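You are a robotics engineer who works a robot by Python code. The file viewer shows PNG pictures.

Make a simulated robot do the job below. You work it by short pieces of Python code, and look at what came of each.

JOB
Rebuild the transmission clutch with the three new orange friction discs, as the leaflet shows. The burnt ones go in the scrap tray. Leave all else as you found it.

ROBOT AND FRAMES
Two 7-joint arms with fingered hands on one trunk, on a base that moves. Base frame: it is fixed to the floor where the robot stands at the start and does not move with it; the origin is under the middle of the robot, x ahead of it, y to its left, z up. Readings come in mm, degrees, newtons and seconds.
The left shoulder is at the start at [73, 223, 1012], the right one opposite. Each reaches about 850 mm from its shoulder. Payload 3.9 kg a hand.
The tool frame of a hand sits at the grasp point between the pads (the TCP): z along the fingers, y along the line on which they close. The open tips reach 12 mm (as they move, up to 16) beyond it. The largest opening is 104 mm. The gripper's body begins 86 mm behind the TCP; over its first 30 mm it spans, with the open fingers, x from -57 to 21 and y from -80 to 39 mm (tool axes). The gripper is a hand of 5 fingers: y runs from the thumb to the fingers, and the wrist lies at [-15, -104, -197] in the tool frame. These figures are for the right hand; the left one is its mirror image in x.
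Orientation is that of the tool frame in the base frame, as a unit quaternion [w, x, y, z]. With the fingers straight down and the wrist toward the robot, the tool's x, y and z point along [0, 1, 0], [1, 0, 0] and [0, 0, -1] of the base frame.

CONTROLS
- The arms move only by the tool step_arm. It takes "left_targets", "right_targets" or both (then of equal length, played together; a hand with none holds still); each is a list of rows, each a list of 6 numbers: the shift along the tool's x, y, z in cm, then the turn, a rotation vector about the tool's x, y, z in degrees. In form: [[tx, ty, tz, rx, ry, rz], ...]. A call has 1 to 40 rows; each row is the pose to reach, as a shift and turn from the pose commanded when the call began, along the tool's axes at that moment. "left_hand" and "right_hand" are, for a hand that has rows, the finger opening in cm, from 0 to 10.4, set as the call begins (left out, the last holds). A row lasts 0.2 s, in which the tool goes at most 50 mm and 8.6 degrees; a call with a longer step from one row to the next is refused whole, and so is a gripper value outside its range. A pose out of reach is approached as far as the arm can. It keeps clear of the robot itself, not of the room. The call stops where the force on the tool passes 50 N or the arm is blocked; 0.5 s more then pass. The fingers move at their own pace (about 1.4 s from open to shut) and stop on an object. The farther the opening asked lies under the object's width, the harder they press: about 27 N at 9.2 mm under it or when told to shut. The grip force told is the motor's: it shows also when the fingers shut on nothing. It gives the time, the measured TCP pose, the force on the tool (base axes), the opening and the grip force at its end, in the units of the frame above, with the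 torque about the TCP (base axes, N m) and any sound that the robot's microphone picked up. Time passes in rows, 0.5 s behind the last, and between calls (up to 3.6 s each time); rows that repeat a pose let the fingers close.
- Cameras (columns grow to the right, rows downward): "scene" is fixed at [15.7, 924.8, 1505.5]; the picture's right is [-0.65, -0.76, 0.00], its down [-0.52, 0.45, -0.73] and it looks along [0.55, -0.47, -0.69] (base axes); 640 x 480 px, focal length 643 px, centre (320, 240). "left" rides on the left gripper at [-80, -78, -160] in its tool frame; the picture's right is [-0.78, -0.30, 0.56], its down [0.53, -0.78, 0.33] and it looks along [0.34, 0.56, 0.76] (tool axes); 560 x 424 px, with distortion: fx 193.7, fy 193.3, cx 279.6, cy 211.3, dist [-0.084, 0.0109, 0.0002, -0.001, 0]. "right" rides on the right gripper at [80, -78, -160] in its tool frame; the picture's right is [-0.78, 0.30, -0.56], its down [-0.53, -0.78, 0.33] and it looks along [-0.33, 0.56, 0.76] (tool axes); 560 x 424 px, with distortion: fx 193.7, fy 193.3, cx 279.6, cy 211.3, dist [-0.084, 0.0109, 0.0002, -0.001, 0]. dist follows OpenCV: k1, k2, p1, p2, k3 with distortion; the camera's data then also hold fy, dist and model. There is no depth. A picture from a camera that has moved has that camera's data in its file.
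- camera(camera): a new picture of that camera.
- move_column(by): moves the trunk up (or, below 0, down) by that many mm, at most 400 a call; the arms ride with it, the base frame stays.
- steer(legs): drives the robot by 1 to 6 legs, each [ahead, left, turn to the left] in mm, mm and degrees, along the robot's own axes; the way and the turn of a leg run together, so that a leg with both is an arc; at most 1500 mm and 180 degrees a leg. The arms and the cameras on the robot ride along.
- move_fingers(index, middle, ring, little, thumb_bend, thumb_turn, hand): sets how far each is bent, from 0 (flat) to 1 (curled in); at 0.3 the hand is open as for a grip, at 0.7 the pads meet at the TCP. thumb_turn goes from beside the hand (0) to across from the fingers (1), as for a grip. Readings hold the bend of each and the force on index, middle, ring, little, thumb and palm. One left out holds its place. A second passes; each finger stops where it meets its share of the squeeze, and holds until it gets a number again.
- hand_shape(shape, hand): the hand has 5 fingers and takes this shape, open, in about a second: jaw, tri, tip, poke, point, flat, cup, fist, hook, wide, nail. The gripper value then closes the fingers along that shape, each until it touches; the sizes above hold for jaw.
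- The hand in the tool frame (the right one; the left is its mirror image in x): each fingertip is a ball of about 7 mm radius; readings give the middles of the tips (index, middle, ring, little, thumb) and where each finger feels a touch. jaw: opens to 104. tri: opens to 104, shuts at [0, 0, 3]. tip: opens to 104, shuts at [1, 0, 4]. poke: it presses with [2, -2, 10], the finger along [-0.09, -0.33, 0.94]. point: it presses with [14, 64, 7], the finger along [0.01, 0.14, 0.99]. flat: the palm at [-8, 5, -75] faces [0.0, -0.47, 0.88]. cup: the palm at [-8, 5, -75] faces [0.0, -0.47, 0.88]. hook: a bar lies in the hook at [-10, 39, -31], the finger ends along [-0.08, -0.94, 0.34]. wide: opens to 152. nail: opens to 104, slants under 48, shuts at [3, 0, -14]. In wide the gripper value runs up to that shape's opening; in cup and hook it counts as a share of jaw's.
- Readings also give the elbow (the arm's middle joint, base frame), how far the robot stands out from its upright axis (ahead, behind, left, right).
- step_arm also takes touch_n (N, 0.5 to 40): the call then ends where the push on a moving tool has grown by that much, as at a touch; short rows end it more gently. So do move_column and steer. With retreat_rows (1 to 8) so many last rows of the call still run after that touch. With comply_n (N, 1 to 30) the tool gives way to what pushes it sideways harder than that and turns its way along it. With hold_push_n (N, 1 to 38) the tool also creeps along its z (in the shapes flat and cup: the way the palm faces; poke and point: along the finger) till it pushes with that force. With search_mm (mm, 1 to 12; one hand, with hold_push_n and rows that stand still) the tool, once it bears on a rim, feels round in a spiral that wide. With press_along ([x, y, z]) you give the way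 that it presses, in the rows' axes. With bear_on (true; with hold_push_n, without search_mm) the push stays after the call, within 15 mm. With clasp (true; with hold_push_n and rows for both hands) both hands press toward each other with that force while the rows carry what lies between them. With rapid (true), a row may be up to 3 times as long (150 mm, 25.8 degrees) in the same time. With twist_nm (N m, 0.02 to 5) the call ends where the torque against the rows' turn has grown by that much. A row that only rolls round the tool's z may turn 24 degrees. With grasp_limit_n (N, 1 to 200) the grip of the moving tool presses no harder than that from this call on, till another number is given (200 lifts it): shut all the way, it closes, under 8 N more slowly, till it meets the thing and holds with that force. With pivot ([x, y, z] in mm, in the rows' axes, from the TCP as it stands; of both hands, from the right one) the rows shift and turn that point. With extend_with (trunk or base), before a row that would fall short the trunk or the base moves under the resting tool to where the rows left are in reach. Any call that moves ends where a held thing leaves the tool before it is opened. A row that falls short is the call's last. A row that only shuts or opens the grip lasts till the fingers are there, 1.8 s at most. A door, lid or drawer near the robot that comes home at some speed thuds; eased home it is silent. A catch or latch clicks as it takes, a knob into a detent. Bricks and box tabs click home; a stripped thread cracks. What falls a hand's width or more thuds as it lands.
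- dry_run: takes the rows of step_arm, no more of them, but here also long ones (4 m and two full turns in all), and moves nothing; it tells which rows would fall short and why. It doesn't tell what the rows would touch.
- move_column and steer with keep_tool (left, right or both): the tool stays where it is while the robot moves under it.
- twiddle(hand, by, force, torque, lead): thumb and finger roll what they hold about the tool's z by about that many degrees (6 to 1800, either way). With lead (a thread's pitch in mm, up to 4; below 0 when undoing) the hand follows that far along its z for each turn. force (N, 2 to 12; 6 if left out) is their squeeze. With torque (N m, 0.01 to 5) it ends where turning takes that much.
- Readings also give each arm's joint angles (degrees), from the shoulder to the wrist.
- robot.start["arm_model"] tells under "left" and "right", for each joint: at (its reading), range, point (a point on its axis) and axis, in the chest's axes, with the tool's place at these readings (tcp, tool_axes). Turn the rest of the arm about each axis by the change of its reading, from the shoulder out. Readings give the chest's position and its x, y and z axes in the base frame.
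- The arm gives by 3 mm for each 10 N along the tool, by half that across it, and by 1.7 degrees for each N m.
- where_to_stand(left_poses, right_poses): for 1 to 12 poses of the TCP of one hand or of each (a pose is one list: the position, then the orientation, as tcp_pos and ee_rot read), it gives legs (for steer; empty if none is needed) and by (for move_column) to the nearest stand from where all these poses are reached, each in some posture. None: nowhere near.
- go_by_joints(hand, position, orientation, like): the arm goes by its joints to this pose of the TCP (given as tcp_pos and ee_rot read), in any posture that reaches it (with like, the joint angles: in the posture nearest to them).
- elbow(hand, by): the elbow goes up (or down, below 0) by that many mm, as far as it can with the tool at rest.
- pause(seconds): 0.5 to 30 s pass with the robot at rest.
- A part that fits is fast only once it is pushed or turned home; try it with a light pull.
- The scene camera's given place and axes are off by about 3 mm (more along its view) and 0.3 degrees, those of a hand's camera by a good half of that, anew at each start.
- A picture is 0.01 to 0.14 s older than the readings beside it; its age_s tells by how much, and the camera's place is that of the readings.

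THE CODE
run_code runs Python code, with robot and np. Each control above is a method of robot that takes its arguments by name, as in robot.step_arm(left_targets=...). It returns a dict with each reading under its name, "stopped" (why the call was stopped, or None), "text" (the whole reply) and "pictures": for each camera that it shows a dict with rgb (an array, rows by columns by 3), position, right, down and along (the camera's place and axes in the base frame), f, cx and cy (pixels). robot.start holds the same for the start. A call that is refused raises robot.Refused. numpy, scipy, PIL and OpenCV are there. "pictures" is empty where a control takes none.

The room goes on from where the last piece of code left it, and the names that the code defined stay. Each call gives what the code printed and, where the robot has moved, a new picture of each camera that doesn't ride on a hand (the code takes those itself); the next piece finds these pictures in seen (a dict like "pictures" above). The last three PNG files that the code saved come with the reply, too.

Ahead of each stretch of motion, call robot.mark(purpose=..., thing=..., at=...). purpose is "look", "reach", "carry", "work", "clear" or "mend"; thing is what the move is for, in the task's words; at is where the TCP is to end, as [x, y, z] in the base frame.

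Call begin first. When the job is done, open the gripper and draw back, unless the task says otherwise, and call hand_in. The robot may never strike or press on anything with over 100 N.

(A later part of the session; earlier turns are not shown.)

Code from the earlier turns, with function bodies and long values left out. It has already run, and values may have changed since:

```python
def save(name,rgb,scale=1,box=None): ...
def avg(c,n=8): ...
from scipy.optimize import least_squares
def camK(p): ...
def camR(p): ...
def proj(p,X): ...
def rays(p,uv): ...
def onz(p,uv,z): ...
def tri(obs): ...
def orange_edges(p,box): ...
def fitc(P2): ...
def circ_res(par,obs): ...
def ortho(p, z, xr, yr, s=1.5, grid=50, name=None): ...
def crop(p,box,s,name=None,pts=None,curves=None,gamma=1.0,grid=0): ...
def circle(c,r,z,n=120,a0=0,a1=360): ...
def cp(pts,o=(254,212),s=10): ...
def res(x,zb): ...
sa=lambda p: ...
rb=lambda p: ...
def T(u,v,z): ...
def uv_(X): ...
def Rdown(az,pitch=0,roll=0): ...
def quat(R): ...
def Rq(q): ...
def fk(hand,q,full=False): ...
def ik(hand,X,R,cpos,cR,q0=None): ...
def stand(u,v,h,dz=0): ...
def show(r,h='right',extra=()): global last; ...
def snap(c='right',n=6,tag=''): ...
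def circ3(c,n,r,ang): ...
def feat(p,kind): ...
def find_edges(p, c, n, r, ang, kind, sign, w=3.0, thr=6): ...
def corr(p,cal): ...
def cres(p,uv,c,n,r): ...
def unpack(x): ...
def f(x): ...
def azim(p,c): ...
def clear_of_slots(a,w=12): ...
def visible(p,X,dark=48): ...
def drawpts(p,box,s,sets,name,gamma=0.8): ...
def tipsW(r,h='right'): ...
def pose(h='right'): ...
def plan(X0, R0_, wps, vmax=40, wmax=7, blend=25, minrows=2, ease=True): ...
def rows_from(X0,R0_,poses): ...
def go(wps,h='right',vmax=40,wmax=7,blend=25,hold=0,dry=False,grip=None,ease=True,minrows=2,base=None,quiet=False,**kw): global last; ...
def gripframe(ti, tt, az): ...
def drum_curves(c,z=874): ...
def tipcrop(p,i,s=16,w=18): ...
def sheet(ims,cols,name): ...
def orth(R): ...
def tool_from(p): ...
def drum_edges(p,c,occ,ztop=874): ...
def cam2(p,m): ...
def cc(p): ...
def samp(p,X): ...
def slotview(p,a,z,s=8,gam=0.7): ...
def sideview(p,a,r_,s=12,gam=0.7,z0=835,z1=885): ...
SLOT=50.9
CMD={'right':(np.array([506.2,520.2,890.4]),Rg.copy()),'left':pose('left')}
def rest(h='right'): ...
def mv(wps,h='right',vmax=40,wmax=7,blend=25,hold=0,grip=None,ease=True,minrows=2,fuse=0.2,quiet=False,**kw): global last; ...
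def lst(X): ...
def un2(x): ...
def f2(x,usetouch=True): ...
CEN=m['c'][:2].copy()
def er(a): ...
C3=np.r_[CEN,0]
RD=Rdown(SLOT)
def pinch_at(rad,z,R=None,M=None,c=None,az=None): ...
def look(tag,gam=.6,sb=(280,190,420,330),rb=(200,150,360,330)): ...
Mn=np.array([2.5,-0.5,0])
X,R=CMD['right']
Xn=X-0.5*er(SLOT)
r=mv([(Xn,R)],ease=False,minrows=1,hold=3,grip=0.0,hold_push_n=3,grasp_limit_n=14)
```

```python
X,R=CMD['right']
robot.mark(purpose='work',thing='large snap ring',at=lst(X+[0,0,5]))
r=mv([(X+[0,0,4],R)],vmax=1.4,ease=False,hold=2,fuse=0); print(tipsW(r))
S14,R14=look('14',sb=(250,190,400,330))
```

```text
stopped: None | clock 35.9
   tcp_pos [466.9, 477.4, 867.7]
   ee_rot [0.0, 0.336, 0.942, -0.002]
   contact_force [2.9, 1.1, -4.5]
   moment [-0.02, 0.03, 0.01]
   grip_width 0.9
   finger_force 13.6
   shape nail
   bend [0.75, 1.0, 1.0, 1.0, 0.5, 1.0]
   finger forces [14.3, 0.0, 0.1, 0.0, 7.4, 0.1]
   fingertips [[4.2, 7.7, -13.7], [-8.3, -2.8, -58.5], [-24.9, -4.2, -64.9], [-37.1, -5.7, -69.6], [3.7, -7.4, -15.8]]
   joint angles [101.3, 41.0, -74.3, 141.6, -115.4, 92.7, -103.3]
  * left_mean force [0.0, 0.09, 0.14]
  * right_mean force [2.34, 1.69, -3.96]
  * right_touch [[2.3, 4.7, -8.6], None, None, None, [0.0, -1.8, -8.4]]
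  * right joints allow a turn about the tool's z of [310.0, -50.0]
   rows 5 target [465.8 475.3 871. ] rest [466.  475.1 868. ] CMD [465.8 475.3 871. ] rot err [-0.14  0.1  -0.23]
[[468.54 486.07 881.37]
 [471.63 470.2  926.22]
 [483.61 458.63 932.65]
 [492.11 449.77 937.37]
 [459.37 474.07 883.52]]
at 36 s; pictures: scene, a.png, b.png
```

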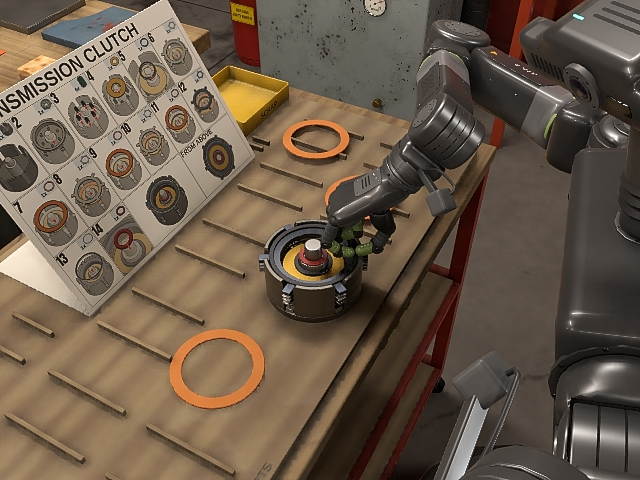

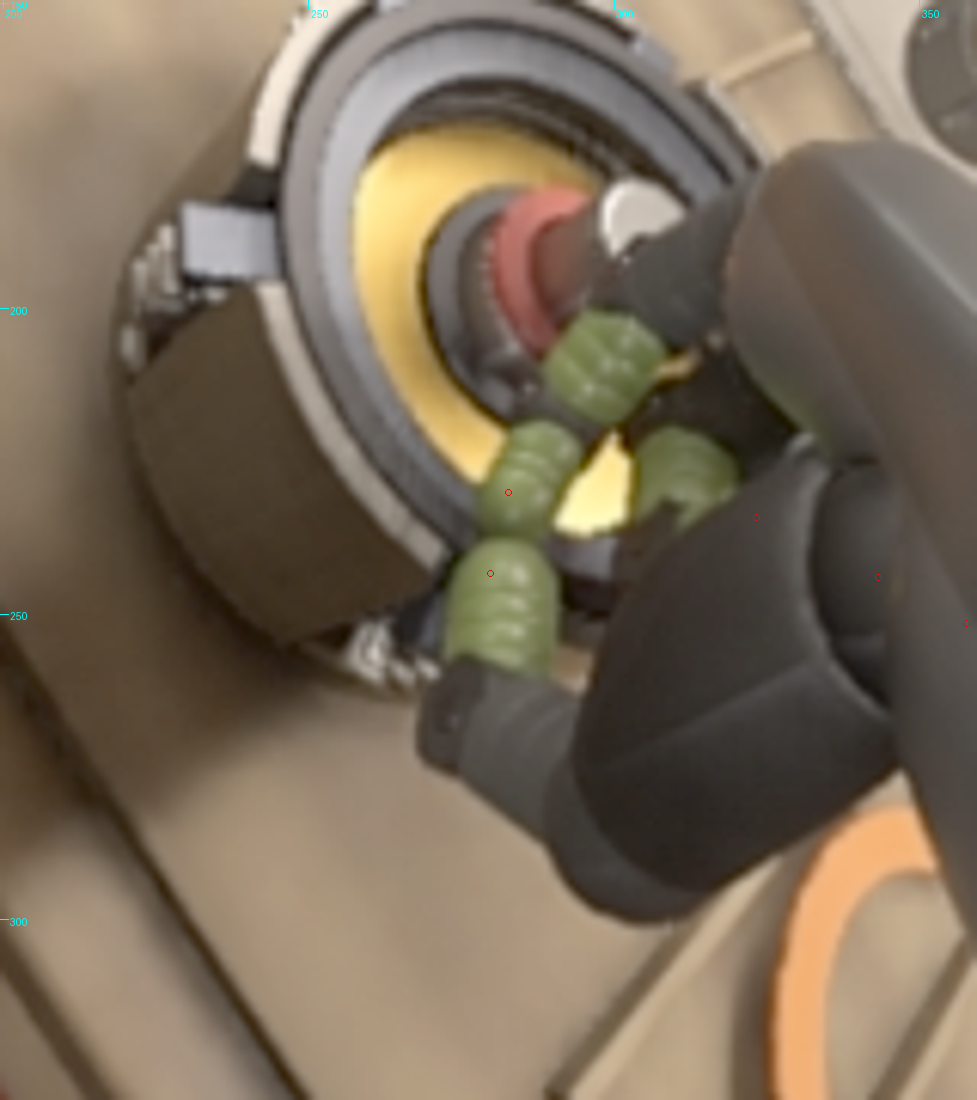

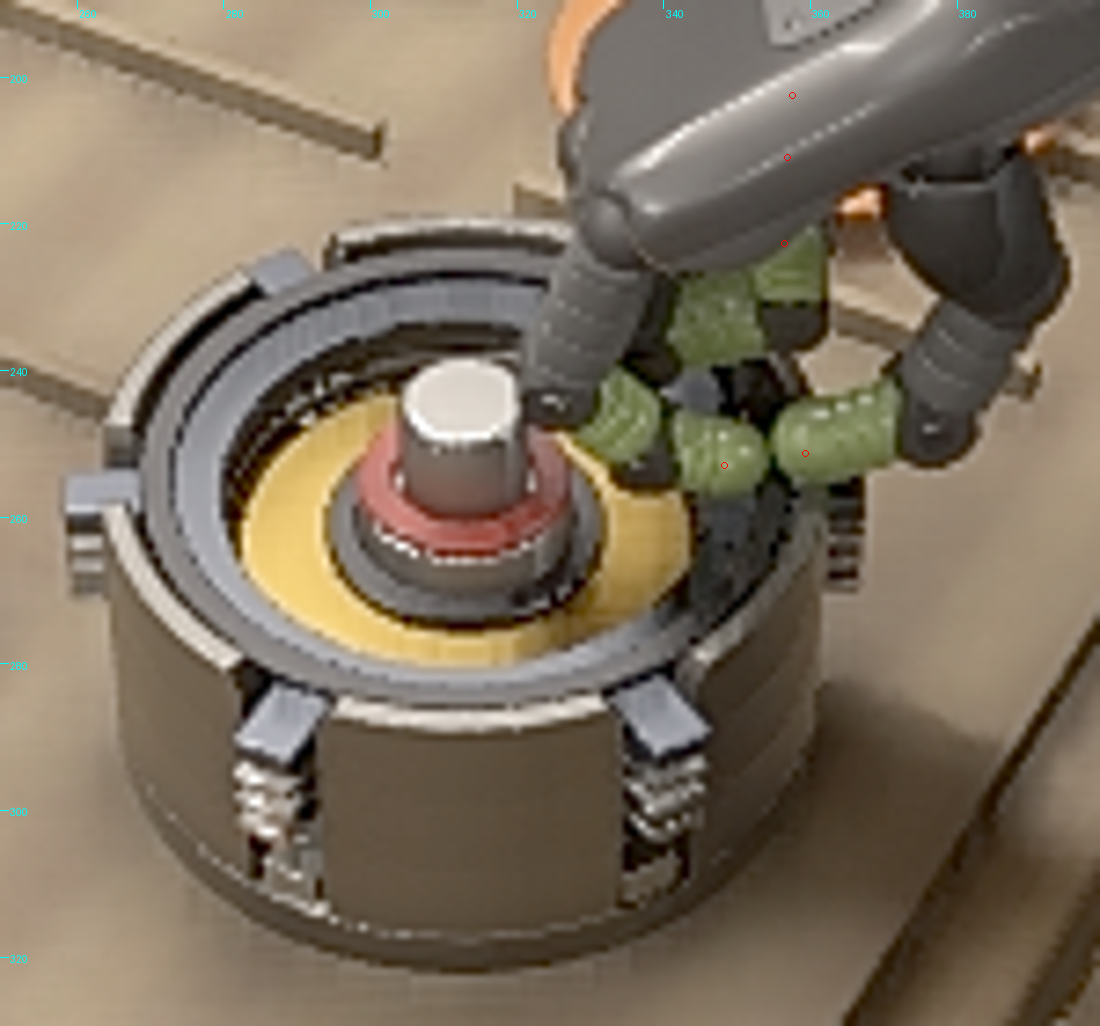

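```python
X,R=CMD['right']
robot.mark(purpose='work',thing='large snap ring',at=lst(X+[0,0,4]))
r=mv([(X+[0,0,4],R)],vmax=1.4,ease=False,hold=2,fuse=0); print(tipsW(r))
S15,R15=look('15',sb=(250,190,400,330))
```

```text
stopped: None | clock 37.0
   tcp_pos [465.3, 476.1, 873.7]
   ee_rot [0.0, 0.336, 0.942, -0.002]
   contact_force [1.9, 1.2, -1.7]
   moment [-0.01, 0.05, 0.0]
   grip_width 1.0
   finger_force 13.8
   shape nail
   bend [0.75, 1.0, 1.0, 1.0, 1.0, 1.0]
   finger forces [13.6, 0.1, 0.1, 0.0, 11.0, 0.0]
   fingertips [[4.2, 7.7, -13.7], [-8.3, -2.8, -58.5], [-24.9, -4.2, -64.9], [-37.1, -5.7, -69.6], [3.7, -7.4, -15.8]]
   joint angles [101.9, 41.0, -73.7, 141.4, -114.4, 92.9, -103.5]
  * left_mean force [0.23, 0.17, -0.32]
  * right_mean force [1.1, 0.89, -0.58]
  * right_touch [[1.1, 2.2, -8.3], None, None, None, [-1.5, -2.4, -8.9]]
  * right joints allow a turn about the tool's z of [310.0, -50.0]
  * heard pop
   rows 5 target [465.8 475.3 875. ] rest [465.5 475.3 873.4] CMD [465.8 475.3 875. ] rot err [-0.17 -0.06 -0.17]
[[466.94 484.77 887.37]
 [470.03 468.9  932.22]
 [482.01 457.33 938.65]
 [490.51 448.47 943.37]
 [457.77 472.77 889.52]]
at 37 s; pictures: scene, a.png, b.png
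```

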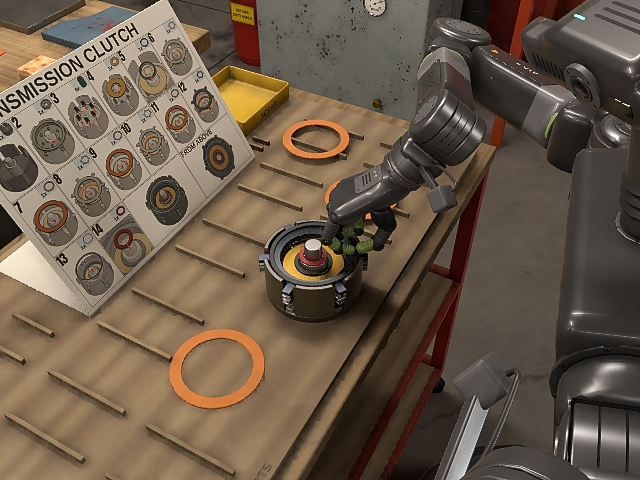

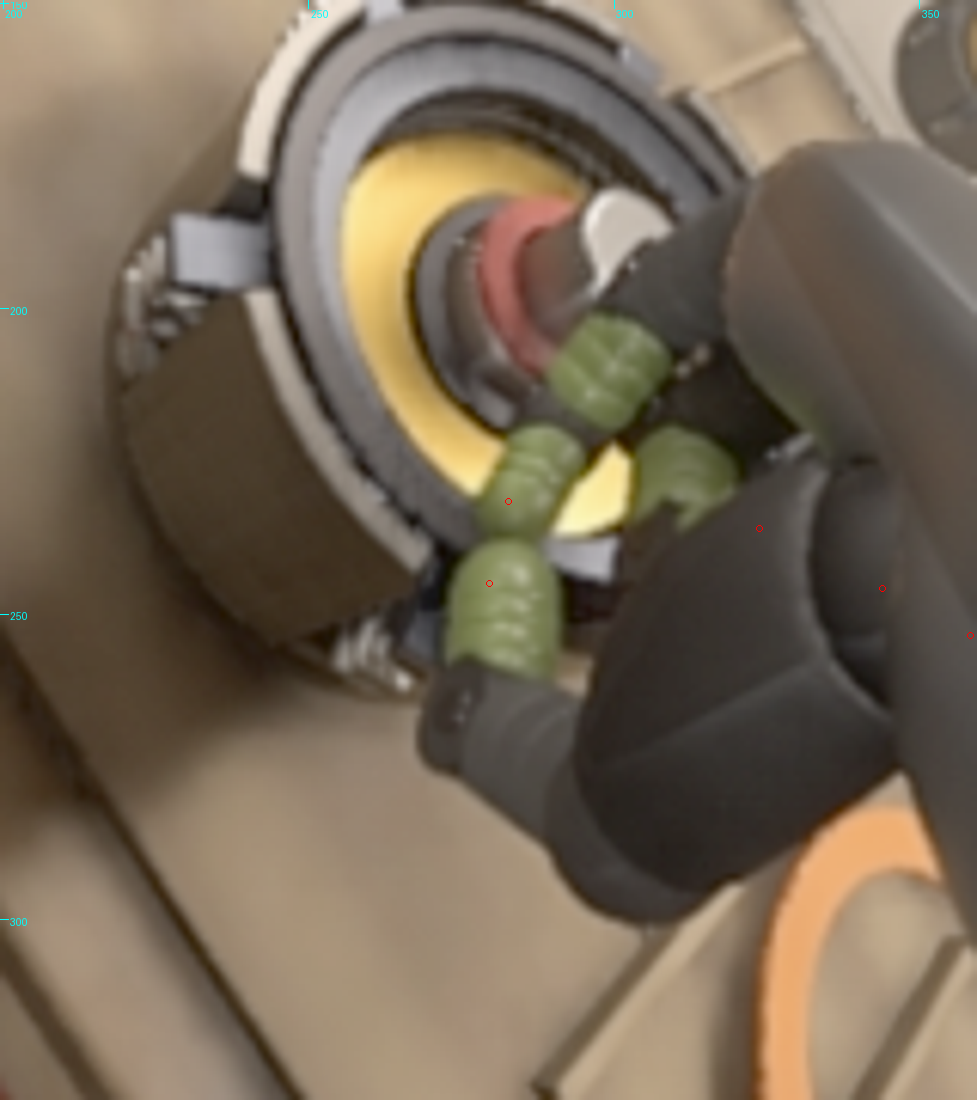

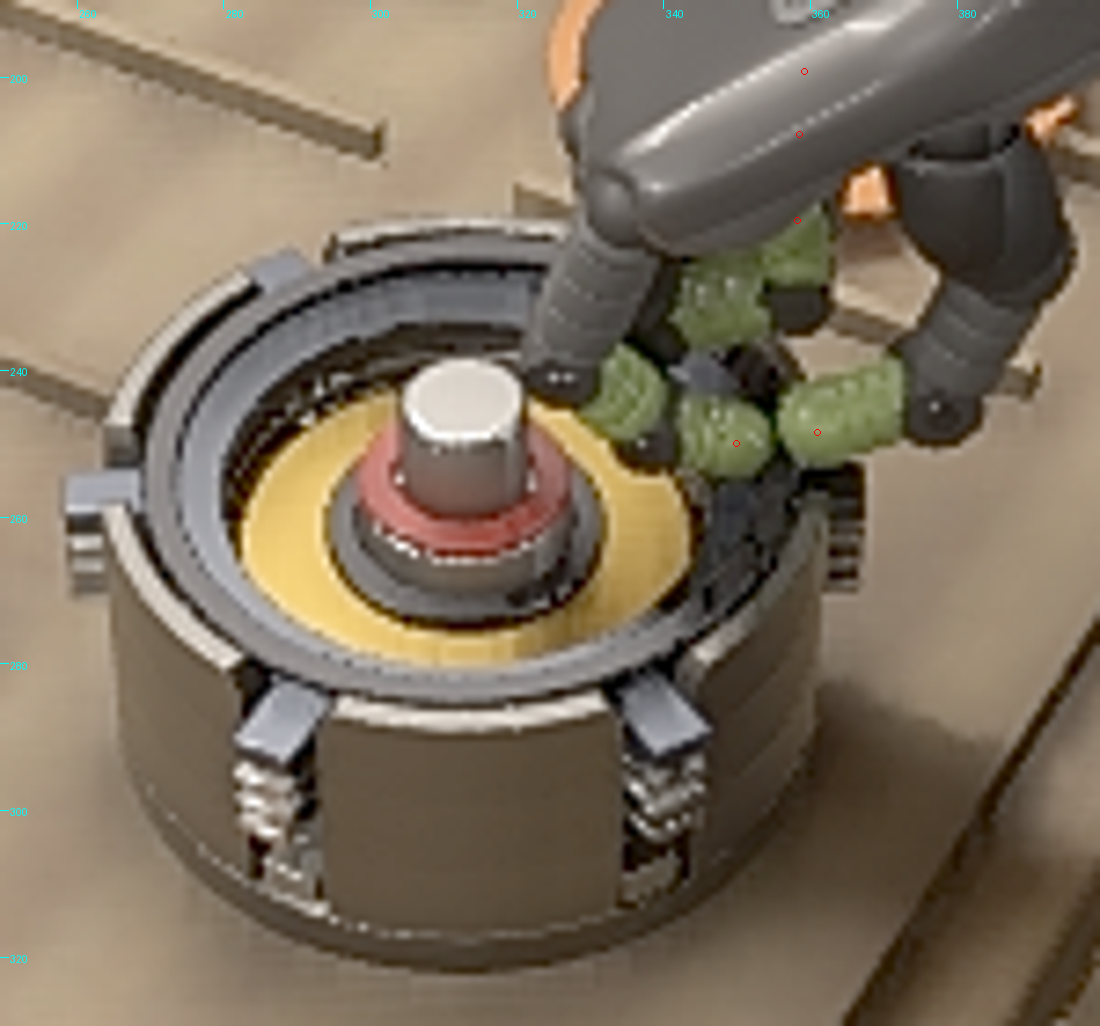

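```python
X,R=CMD['right']
robot.mark(purpose='carry',thing='large snap ring',at=lst(X+[0,0,16]))
r=mv([(X+[0,0,16],R)],vmax=4,hold=2); print(tipsW(r))
S16,R16=look('16',sb=(250,180,400,330),rb=(200,140,360,330))
```

```text
stopped: None | clock 38.9
   tcp_pos [464.0, 476.1, 888.7]
   ee_rot [0.001, 0.336, 0.942, -0.002]
   contact_force [0.6, 0.2, -1.0]
   moment [-0.05, -0.01, -0.03]
   grip_width 0.8
   finger_force 14.2
   shape nail
   bend [0.75, 1.0, 1.0, 1.0, 0.5, 1.0]
   finger forces [15.7, 0.0, 0.0, 0.0, 11.1, 0.0]
   fingertips [[4.4, 7.9, -12.4], [-8.3, -2.8, -58.5], [-24.9, -4.2, -64.9], [-37.1, -5.7, -69.6], [1.6, -7.8, -15.9]]
   joint angles [104.0, 40.5, -71.7, 140.6, -111.0, 93.9, -103.8]
  * left_mean force [0.27, 0.29, 0.44]
  * right_mean force [0.39, -0.35, -0.24]
  * right_touch [[0.5, 3.3, -8.0], None, None, None, [-1.1, -2.2, -9.1]]
  * right joints allow a turn about the tool's z of [310.0, -50.0]
   rows 8 target [465.8 475.3 891. ] rest [464.6 475.8 888.1] CMD [465.5 475.4 890.5] rot err [-0.13 -0.04 -0.15]
[[465.59 485.06 901.06]
 [468.62 468.94 947.23]
 [480.59 457.38 953.69]
 [489.08 448.52 958.44]
 [457.82 471.14 904.62]]
at 39 s; pictures: scene, a.png, b.png
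```

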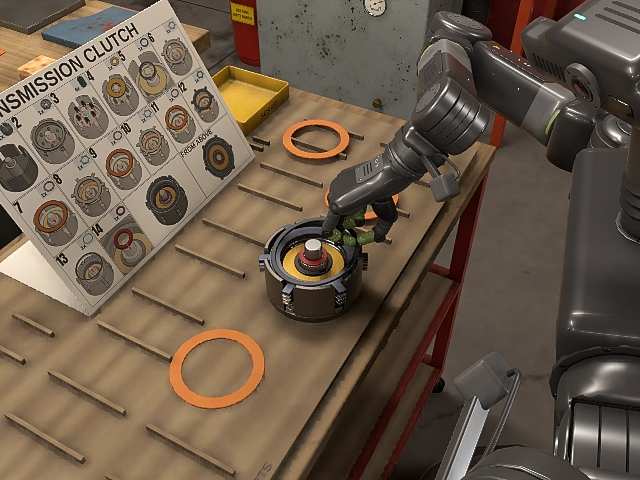

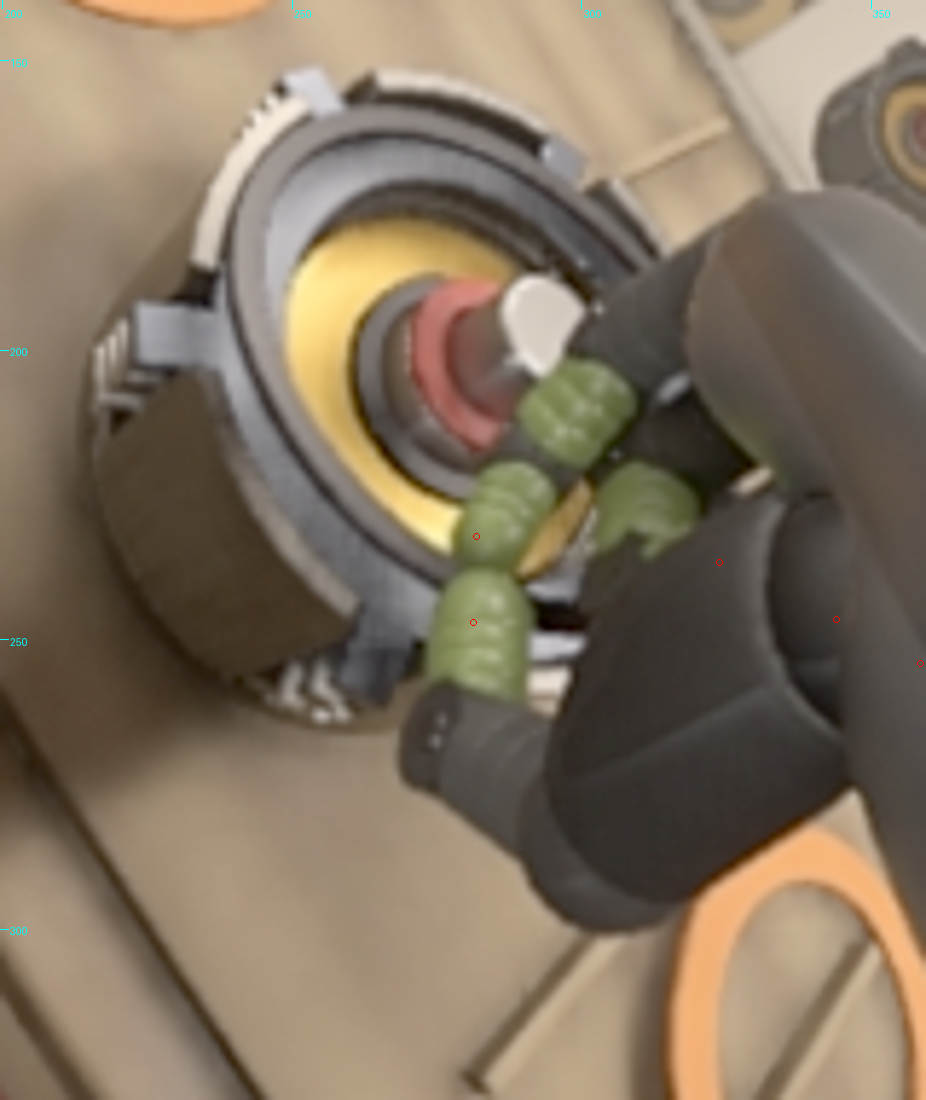

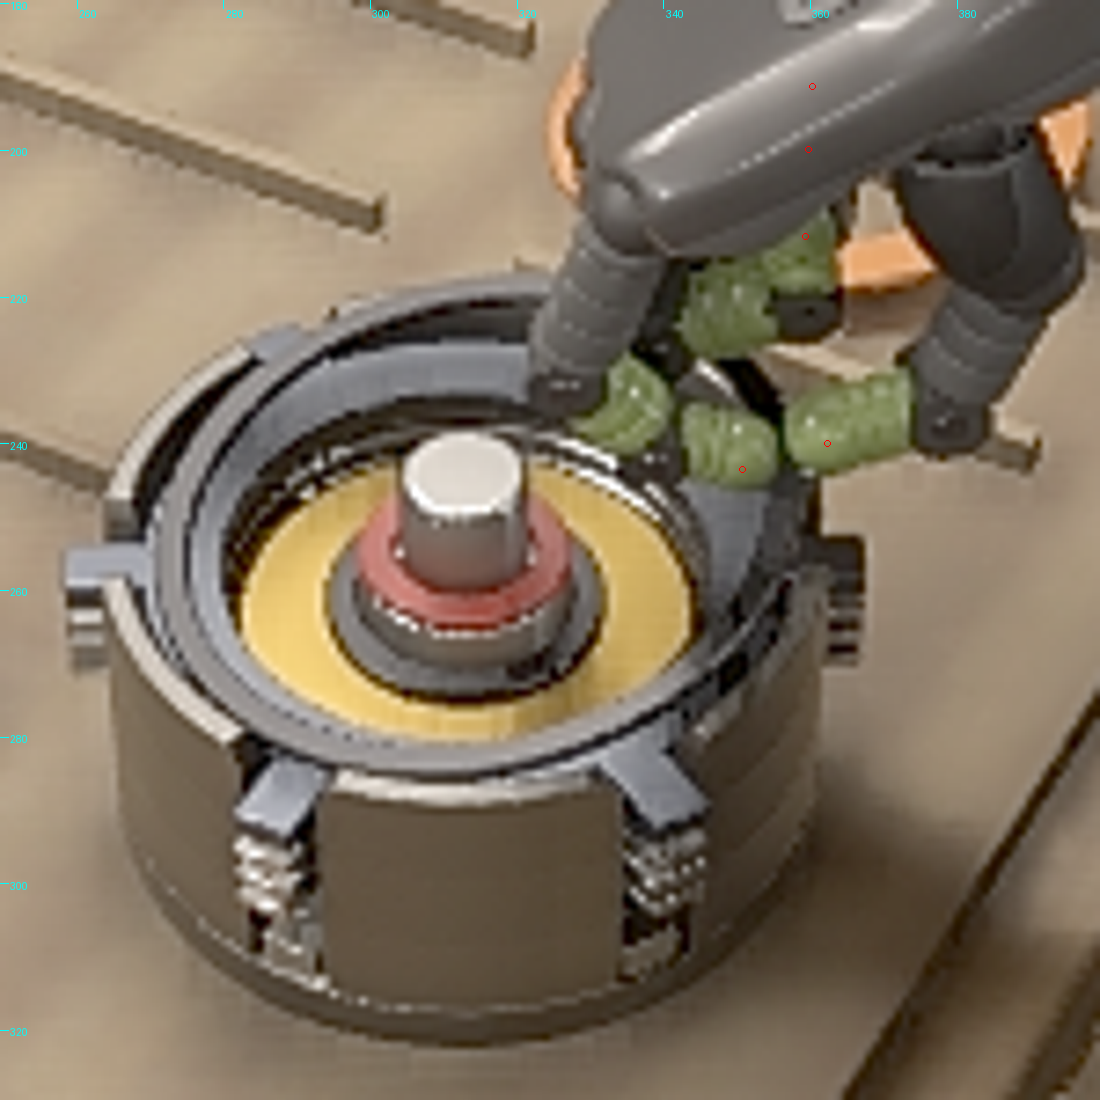

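```python
X,R=CMD['right']
robot.mark(purpose='carry',thing='large snap ring',at=lst(X+[0,0,18]))
r=mv([(X+[0,0,18]+1.5*er(SLOT),R)],vmax=5,hold=2); print(tipsW(r))
S17,R17=look('17',sb=(250,170,400,320),rb=(200,140,360,330))
```

```text
stopped: None | clock 40.6
   tcp_pos [466.0, 477.6, 908.7]
   ee_rot [0.001, 0.336, 0.942, -0.003]
   contact_force [-0.2, -0.3, -1.2]
   moment [-0.03, 0.01, 0.0]
   grip_width 1.4
   finger_force 13.8
   shape nail
   bend [0.75, 1.0, 1.0, 1.0, 1.0, 1.0]
   finger forces [17.9, 0.0, 0.0, 0.1, 13.5, 0.0]
   fingertips [[2.9, 7.6, -11.8], [-8.3, -2.8, -58.5], [-24.9, -4.2, -64.9], [-37.1, -5.7, -69.6], [1.6, -8.3, -16.5]]
   joint angles [106.1, 40.2, -69.6, 139.0, -107.5, 94.7, -104.9]
  * left_mean force [-0.18, 0.12, -0.25]
  * right_mean force [0.22, 0.2, -0.66]
  * right_touch [[0.1, 3.3, -8.1], None, None, None, [0.2, -1.8, -8.9]]
  * right joints allow a turn about the tool's z of [310.0, -50.0]
   rows 8 target [466.4 476.6 908.5] rest [466.2 476.1 907.3] CMD [466.4 476.6 908.4] rot err [-0.14 -0.11 -0.18]
[[468.57 485.39 920.45]
 [470.66 470.55 967.25]
 [482.63 459.   973.72]
 [491.13 450.15 978.47]
 [459.51 472.29 925.23]]
at 41 s; pictures: scene, a.png, b.png
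```

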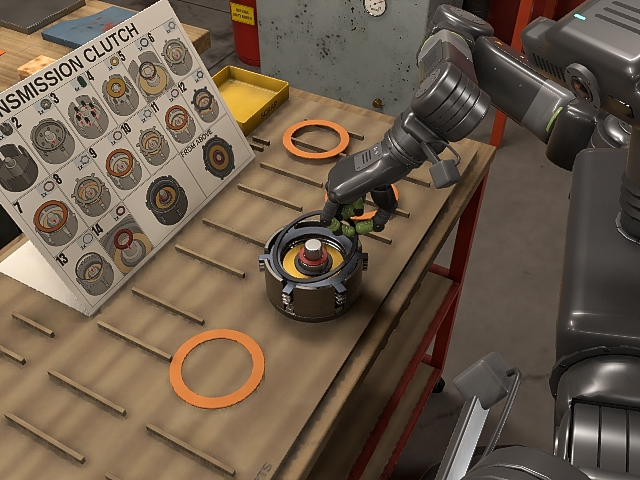

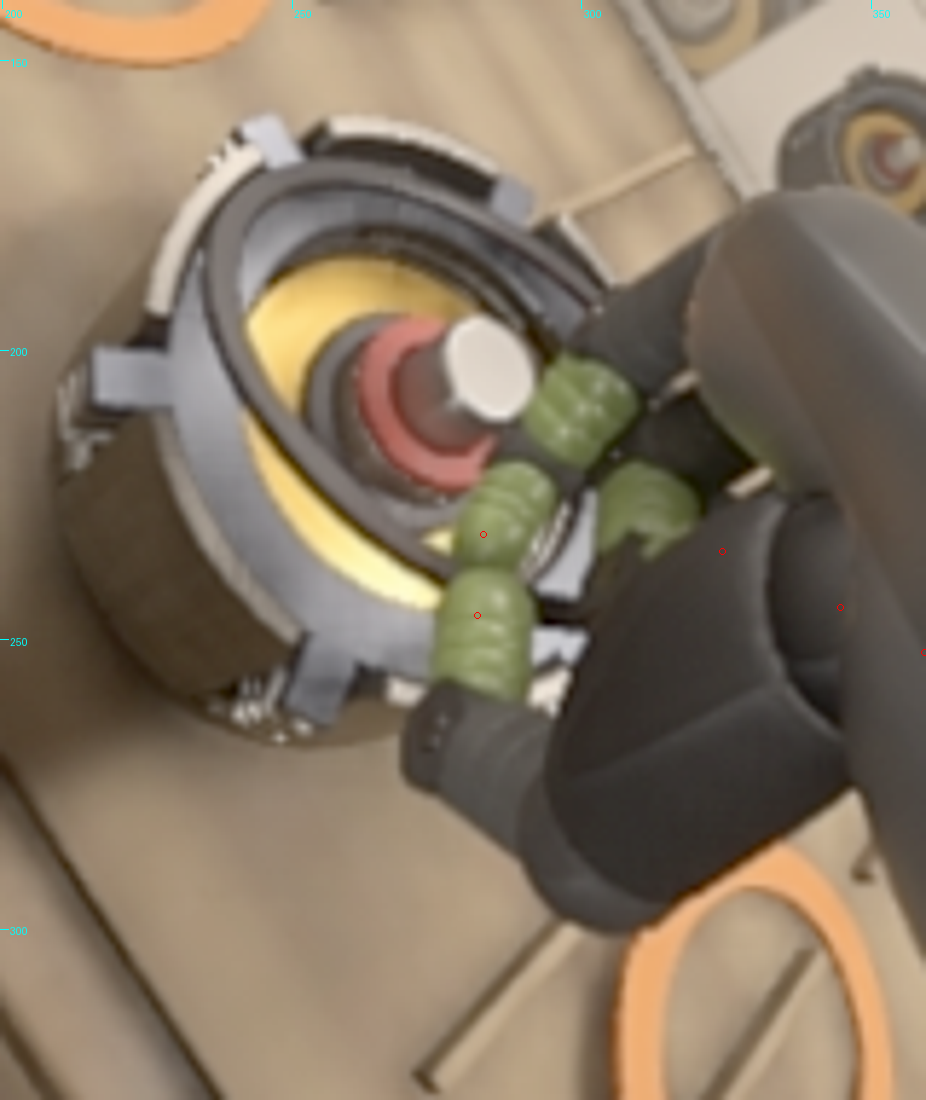

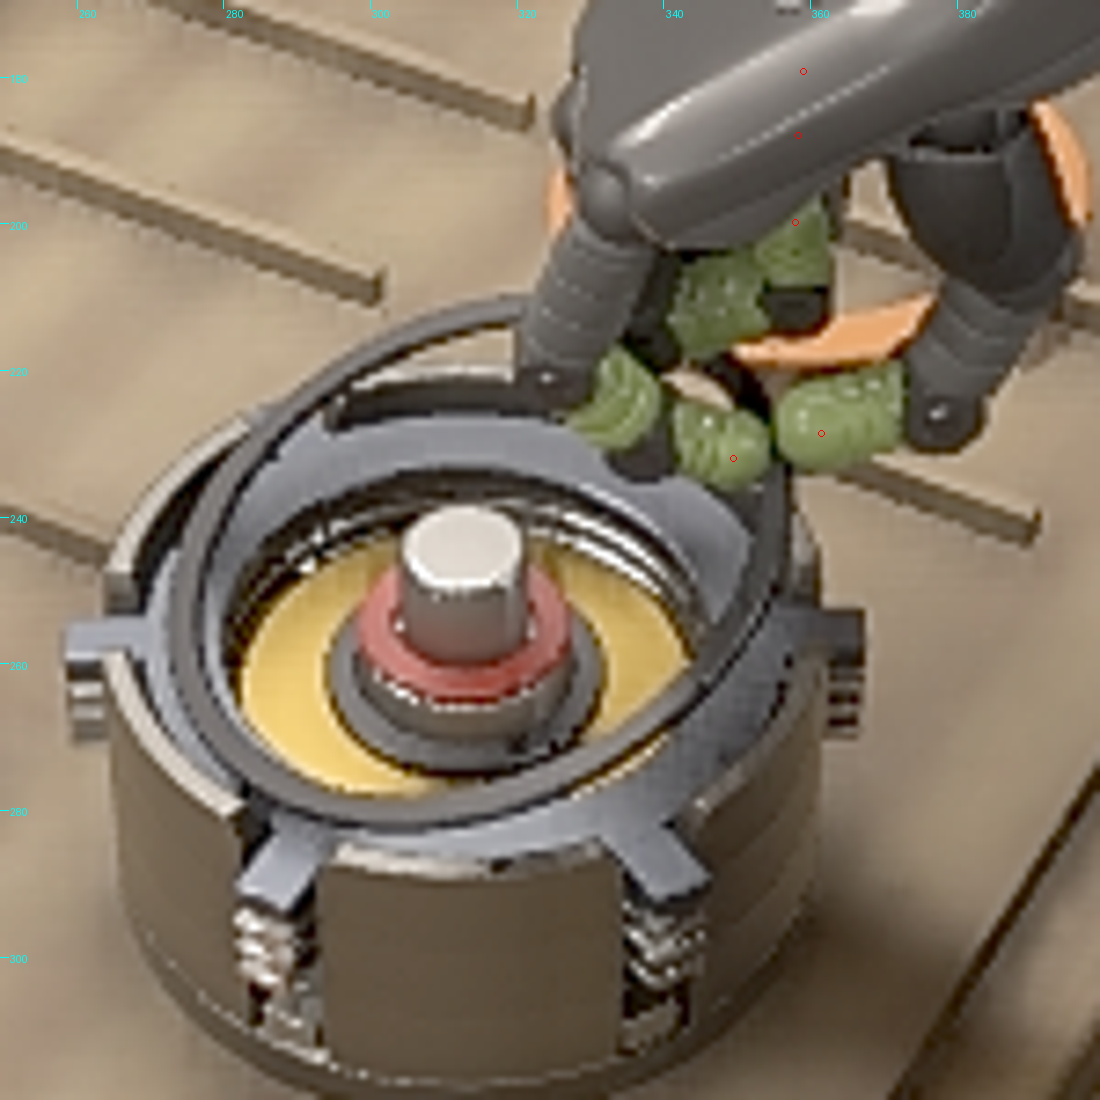

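```python
Xn=np.array([465.6,475.6,868.8])
robot.mark(purpose='carry',thing='large snap ring',at=lst(Xn))
r=mv([(Xn+[0,0,7],RD)],vmax=8)
assert not r['stopped']
r=mv([(Xn,RD)],vmax=1.5,ease=False,touch_n=1.8); print(tipsW(r))
S18,R18=look('18',sb=(250,190,400,330),rb=(200,140,360,330))
```

```text
stopped: stopped in row 7 (right hand): the held thing left the tool; the commanded pose is now the measured one | clock 42.3
   tcp_pos [465.8, 476.8, 883.7]
   ee_rot [0.001, 0.336, 0.942, -0.002]
   contact_force [0.2, 0.6, -0.1]
   moment [0.06, 0.04, -0.03]
   grip_width 0.0
   finger_force 13.3
   shape nail
   bend [0.77, 1.0, 1.0, 1.0, 0.51, 1.0]
   finger forces [0.0, 0.1, 0.0, 0.1, 0.1, 0.0]
   fingertips [[7.4, 3.5, -14.9], [-7.9, -3.1, -57.0], [-25.8, -3.7, -63.4], [-35.9, -5.7, -69.1], [1.9, -5.8, -15.6]]
   joint angles [103.0, 40.8, -72.1, 140.7, -112.3, 93.5, -104.1]
  * right joints allow a turn about the tool's z of [310.0, -50.0]
  * stopped in row 7 (right hand) the held thing left the tool; the commanded pose is now the measured one
   rows 7 target [465.6 475.6 875.8] rest [465.6 475.6 883.3] CMD [465.8 475.8 883.5] rot err [-0.16 -0.08 -0.15]
Traceback (most recent call last):
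  File "code40", line 5, in <module>
    assert not r['stopped']
           ^^^^^^^^^^^^^^^^
AssertionError
at 42 s; pictures: scene
```

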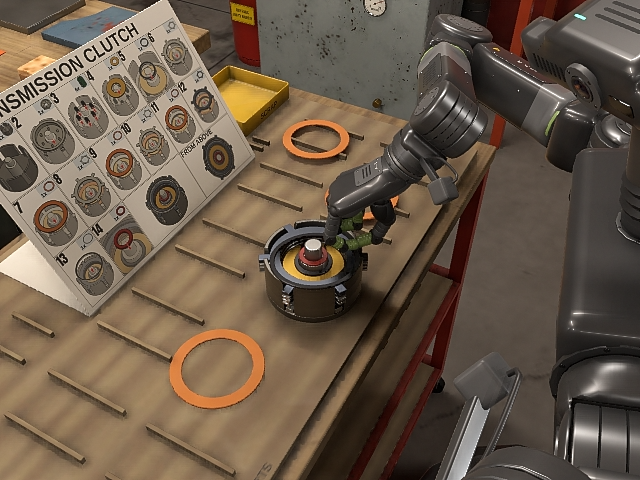

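```python
S18,R18=look('18',sb=(250,190,400,330),rb=(200,140,360,330))
```

```text
at 42 s; pictures: a.png, b.png
```

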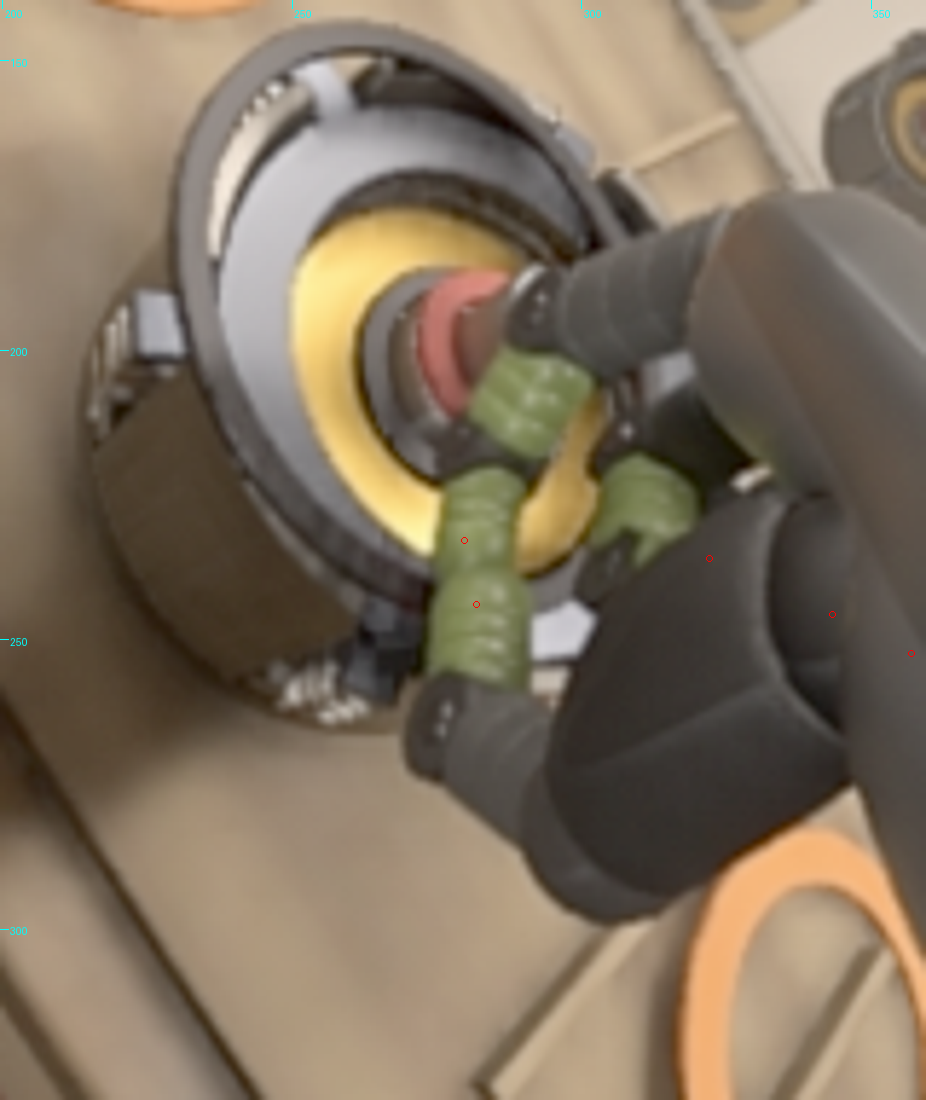

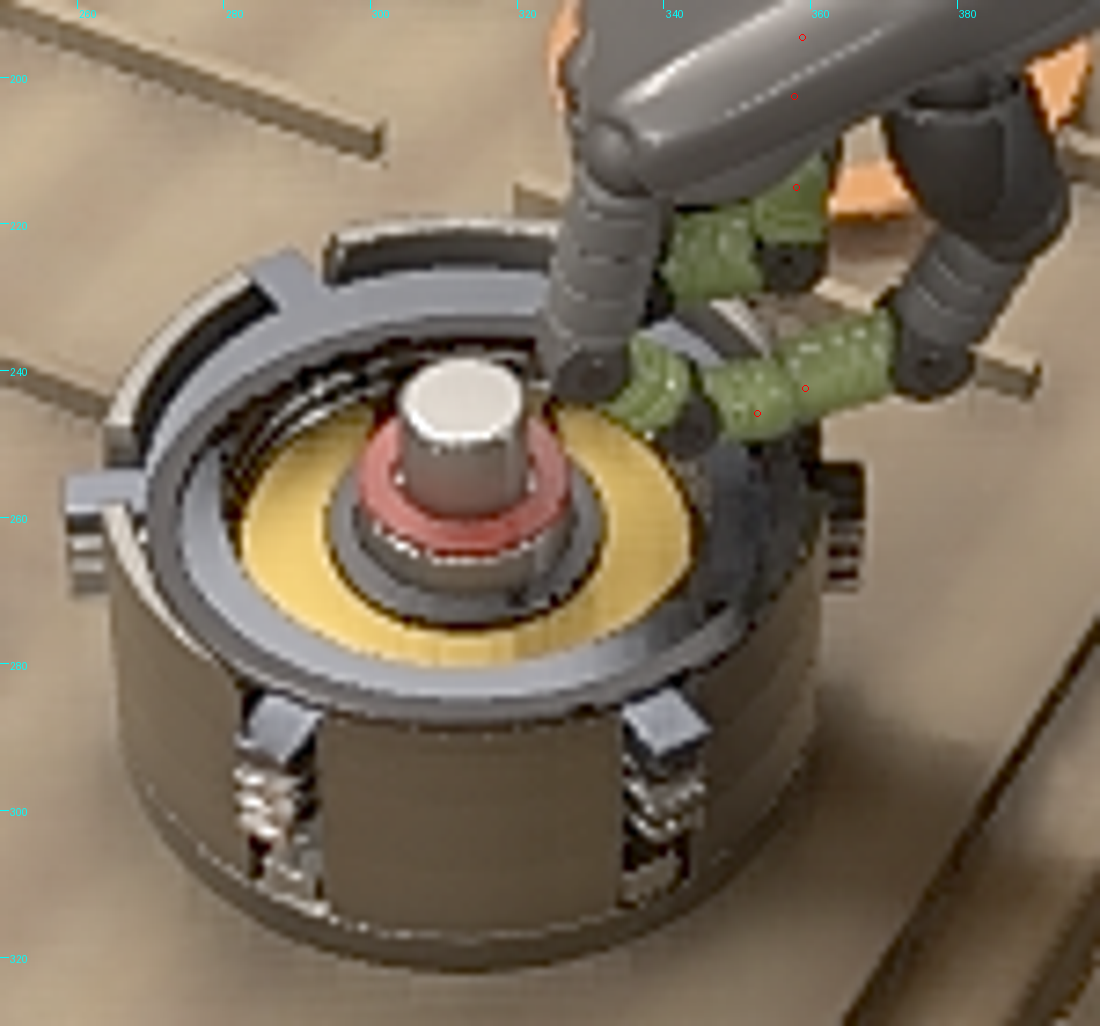

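```python
def px(pts,box,s): return np.array(pts,float)/s-.5+np.array(box[:2])
sS=1100/150; sR=1100/190
so=px([(146,530),(170,445),(240,378),(330,333),(430,311),(530,308),(175,620),(250,677),(340,706),(440,716),(560,705),(670,662)],(250,190),sS)
ro=px([(335,20),(250,50),(195,115),(172,200),(183,300),(215,385),(262,470),(420,42),(500,88),(570,155)],(200,140),sR)
def fr(x): 
    n=[x[3],x[4],1]; return np.r_[cres(cc(S18),so,x[:3],n,61.2),cres(cc(R18),ro,x[:3],n,61.2)]
s=least_squares(fr,[492,530,882,0,0]); print(s.x,s.fun.round(1)); d=s.x[:2]-CEN; print(d,np.linalg.norm(d),np.degrees(np.arctan2(d[1],d[0])))
ring=circ3(s.x[:3],[s.x[3],s.x[4],1],61.2,np.arange(0,361,3.)); print(ring[:,2].max(),ring[:,2].min())
crop(cc(S18),(250,190,400,330),sS,'a.png',gamma=.6,curves=[(ring,(255,0,0,255))]);
```

```text
[487.15 530.78 886.78   0.13  -0.03] [ 0.8  1.7  1.3  1.1  0.  -0.8  1.4  0.6 -0.6 -1.5 -1.5 -2.5  0.7  0.6  1.4  2.1  1.7  1.1  1.3 -1.2 -1.4 -0.8]
[-14.11   7.91] 16.179431250698958 150.7193144550041
894.7574952987605 878.8082067615877
at 42 s; pictures: a.png
```

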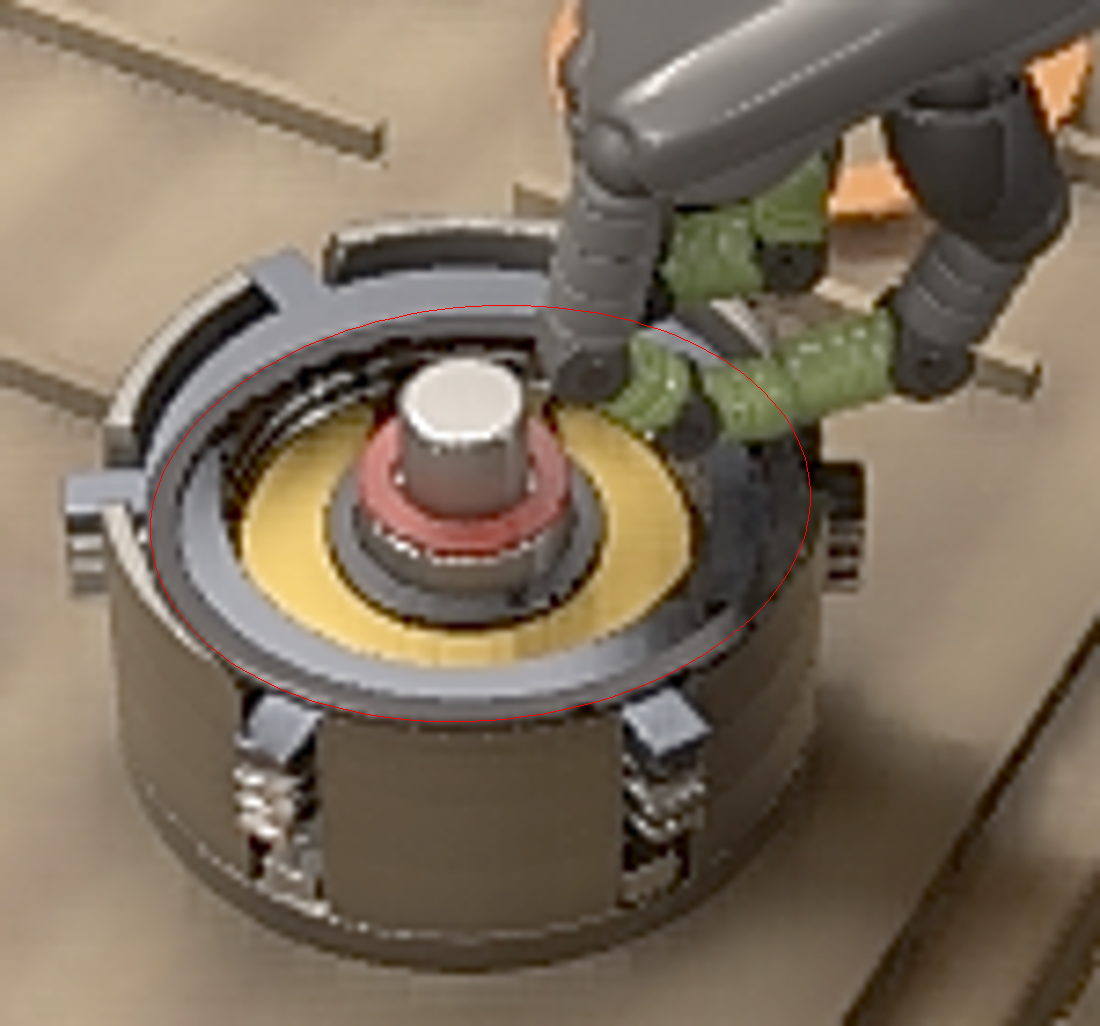

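```python
azp=149.0; Rp=Rdown(azp-90); Mp=np.array([3.2,0,-14.6])
def push_at(rad,z): return C3+rad*er(azp)+[0,0,z]-Rp@Mp
X,R=CMD['right']
robot.mark(purpose='mend',thing='large snap ring',at=lst(push_at(68,889.3)))
r=mv([(X+[0,0,14]-3*er(SLOT),R),(push_at(91,912),Rp),(push_at(90,891),Rp)],vmax=22,blend=10,grip=0.6)
assert not r['stopped']
r=mv([(push_at(78,890.3),Rp),(push_at(68,889.3),Rp)],vmax=3,blend=1,ease=False,touch_n=5); print(tipsW(r))
S19,R19=look('19',sb=(240,190,390,330),rb=(200,140,400,340))
```

```text
stopped: None | clock 44.4
   tcp_pos [427.9, 568.1, 878.1]
   ee_rot [-0.001, 0.27, 0.963, -0.002]
   contact_force [0.2, 0.0, -0.2]
   moment [0.0, 0.0, -0.02]
   grip_width 6.6
   finger_force 0.0
   shape nail
   bend [0.74, 0.93, 0.95, 0.96, 0.5, 1.0]
   finger forces [0.1, 0.0, 0.0, 0.0, 0.0, 0.0]
   fingertips [[4.3, 10.6, -12.6], [-9.3, -4.6, -46.4], [-25.3, -6.3, -55.2], [-36.8, -8.6, -61.6], [3.8, -11.4, -15.0]]
   joint angles [103.3, 23.0, -76.6, 128.9, -117.0, 91.2, -105.4]
  * right joints allow a turn about the tool's z of [330.0, -50.0]
   rows 9 target [426.9 567.6 876.4] rest [427.9 568.  877.9] CMD [427.1 567.7 876.7] rot err [-0.01  0.19 -0.26]
stopped: None | clock 46.5
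   tcp_pos [446.9, 557.7, 874.9]
   ee_rot [-0.001, 0.27, 0.963, -0.002]
   contact_force [-0.3, 0.1, 1.0]
   moment [0.03, 0.0, 0.0]
   grip_width 6.9
   finger_force 0.0
   shape nail
   bend [0.74, 0.93, 0.95, 0.96, 0.5, 1.0]
   finger forces [0.3, 0.0, 0.1, 0.1, 0.0, 0.0]
   fingertips [[4.0, 10.9, -14.0], [-9.3, -4.6, -46.4], [-25.3, -6.3, -55.2], [-36.8, -8.6, -61.6], [3.8, -11.4, -15.0]]
   joint angles [102.5, 27.2, -76.3, 129.4, -116.8, 89.3, -108.7]
  * right_touch [[3.1, 9.7, -7.2], None, None, None, None]
  * right joints allow a turn about the tool's z of [330.0, -40.0]
   rows 8 target [445.7 556.2 874.7] rest [445.4 557.  876.1] CMD [445.8 556.5 874.9] rot err [-0.02  0.14 -0.25]
[[449.19 569.14 888.86]
 [452.59 549.09 921.31]
 [465.4  539.35 930.11]
 [474.05 531.43 936.51]
 [437.77 549.99 889.95]]
at 47 s; pictures: scene, a.png, b.png
```

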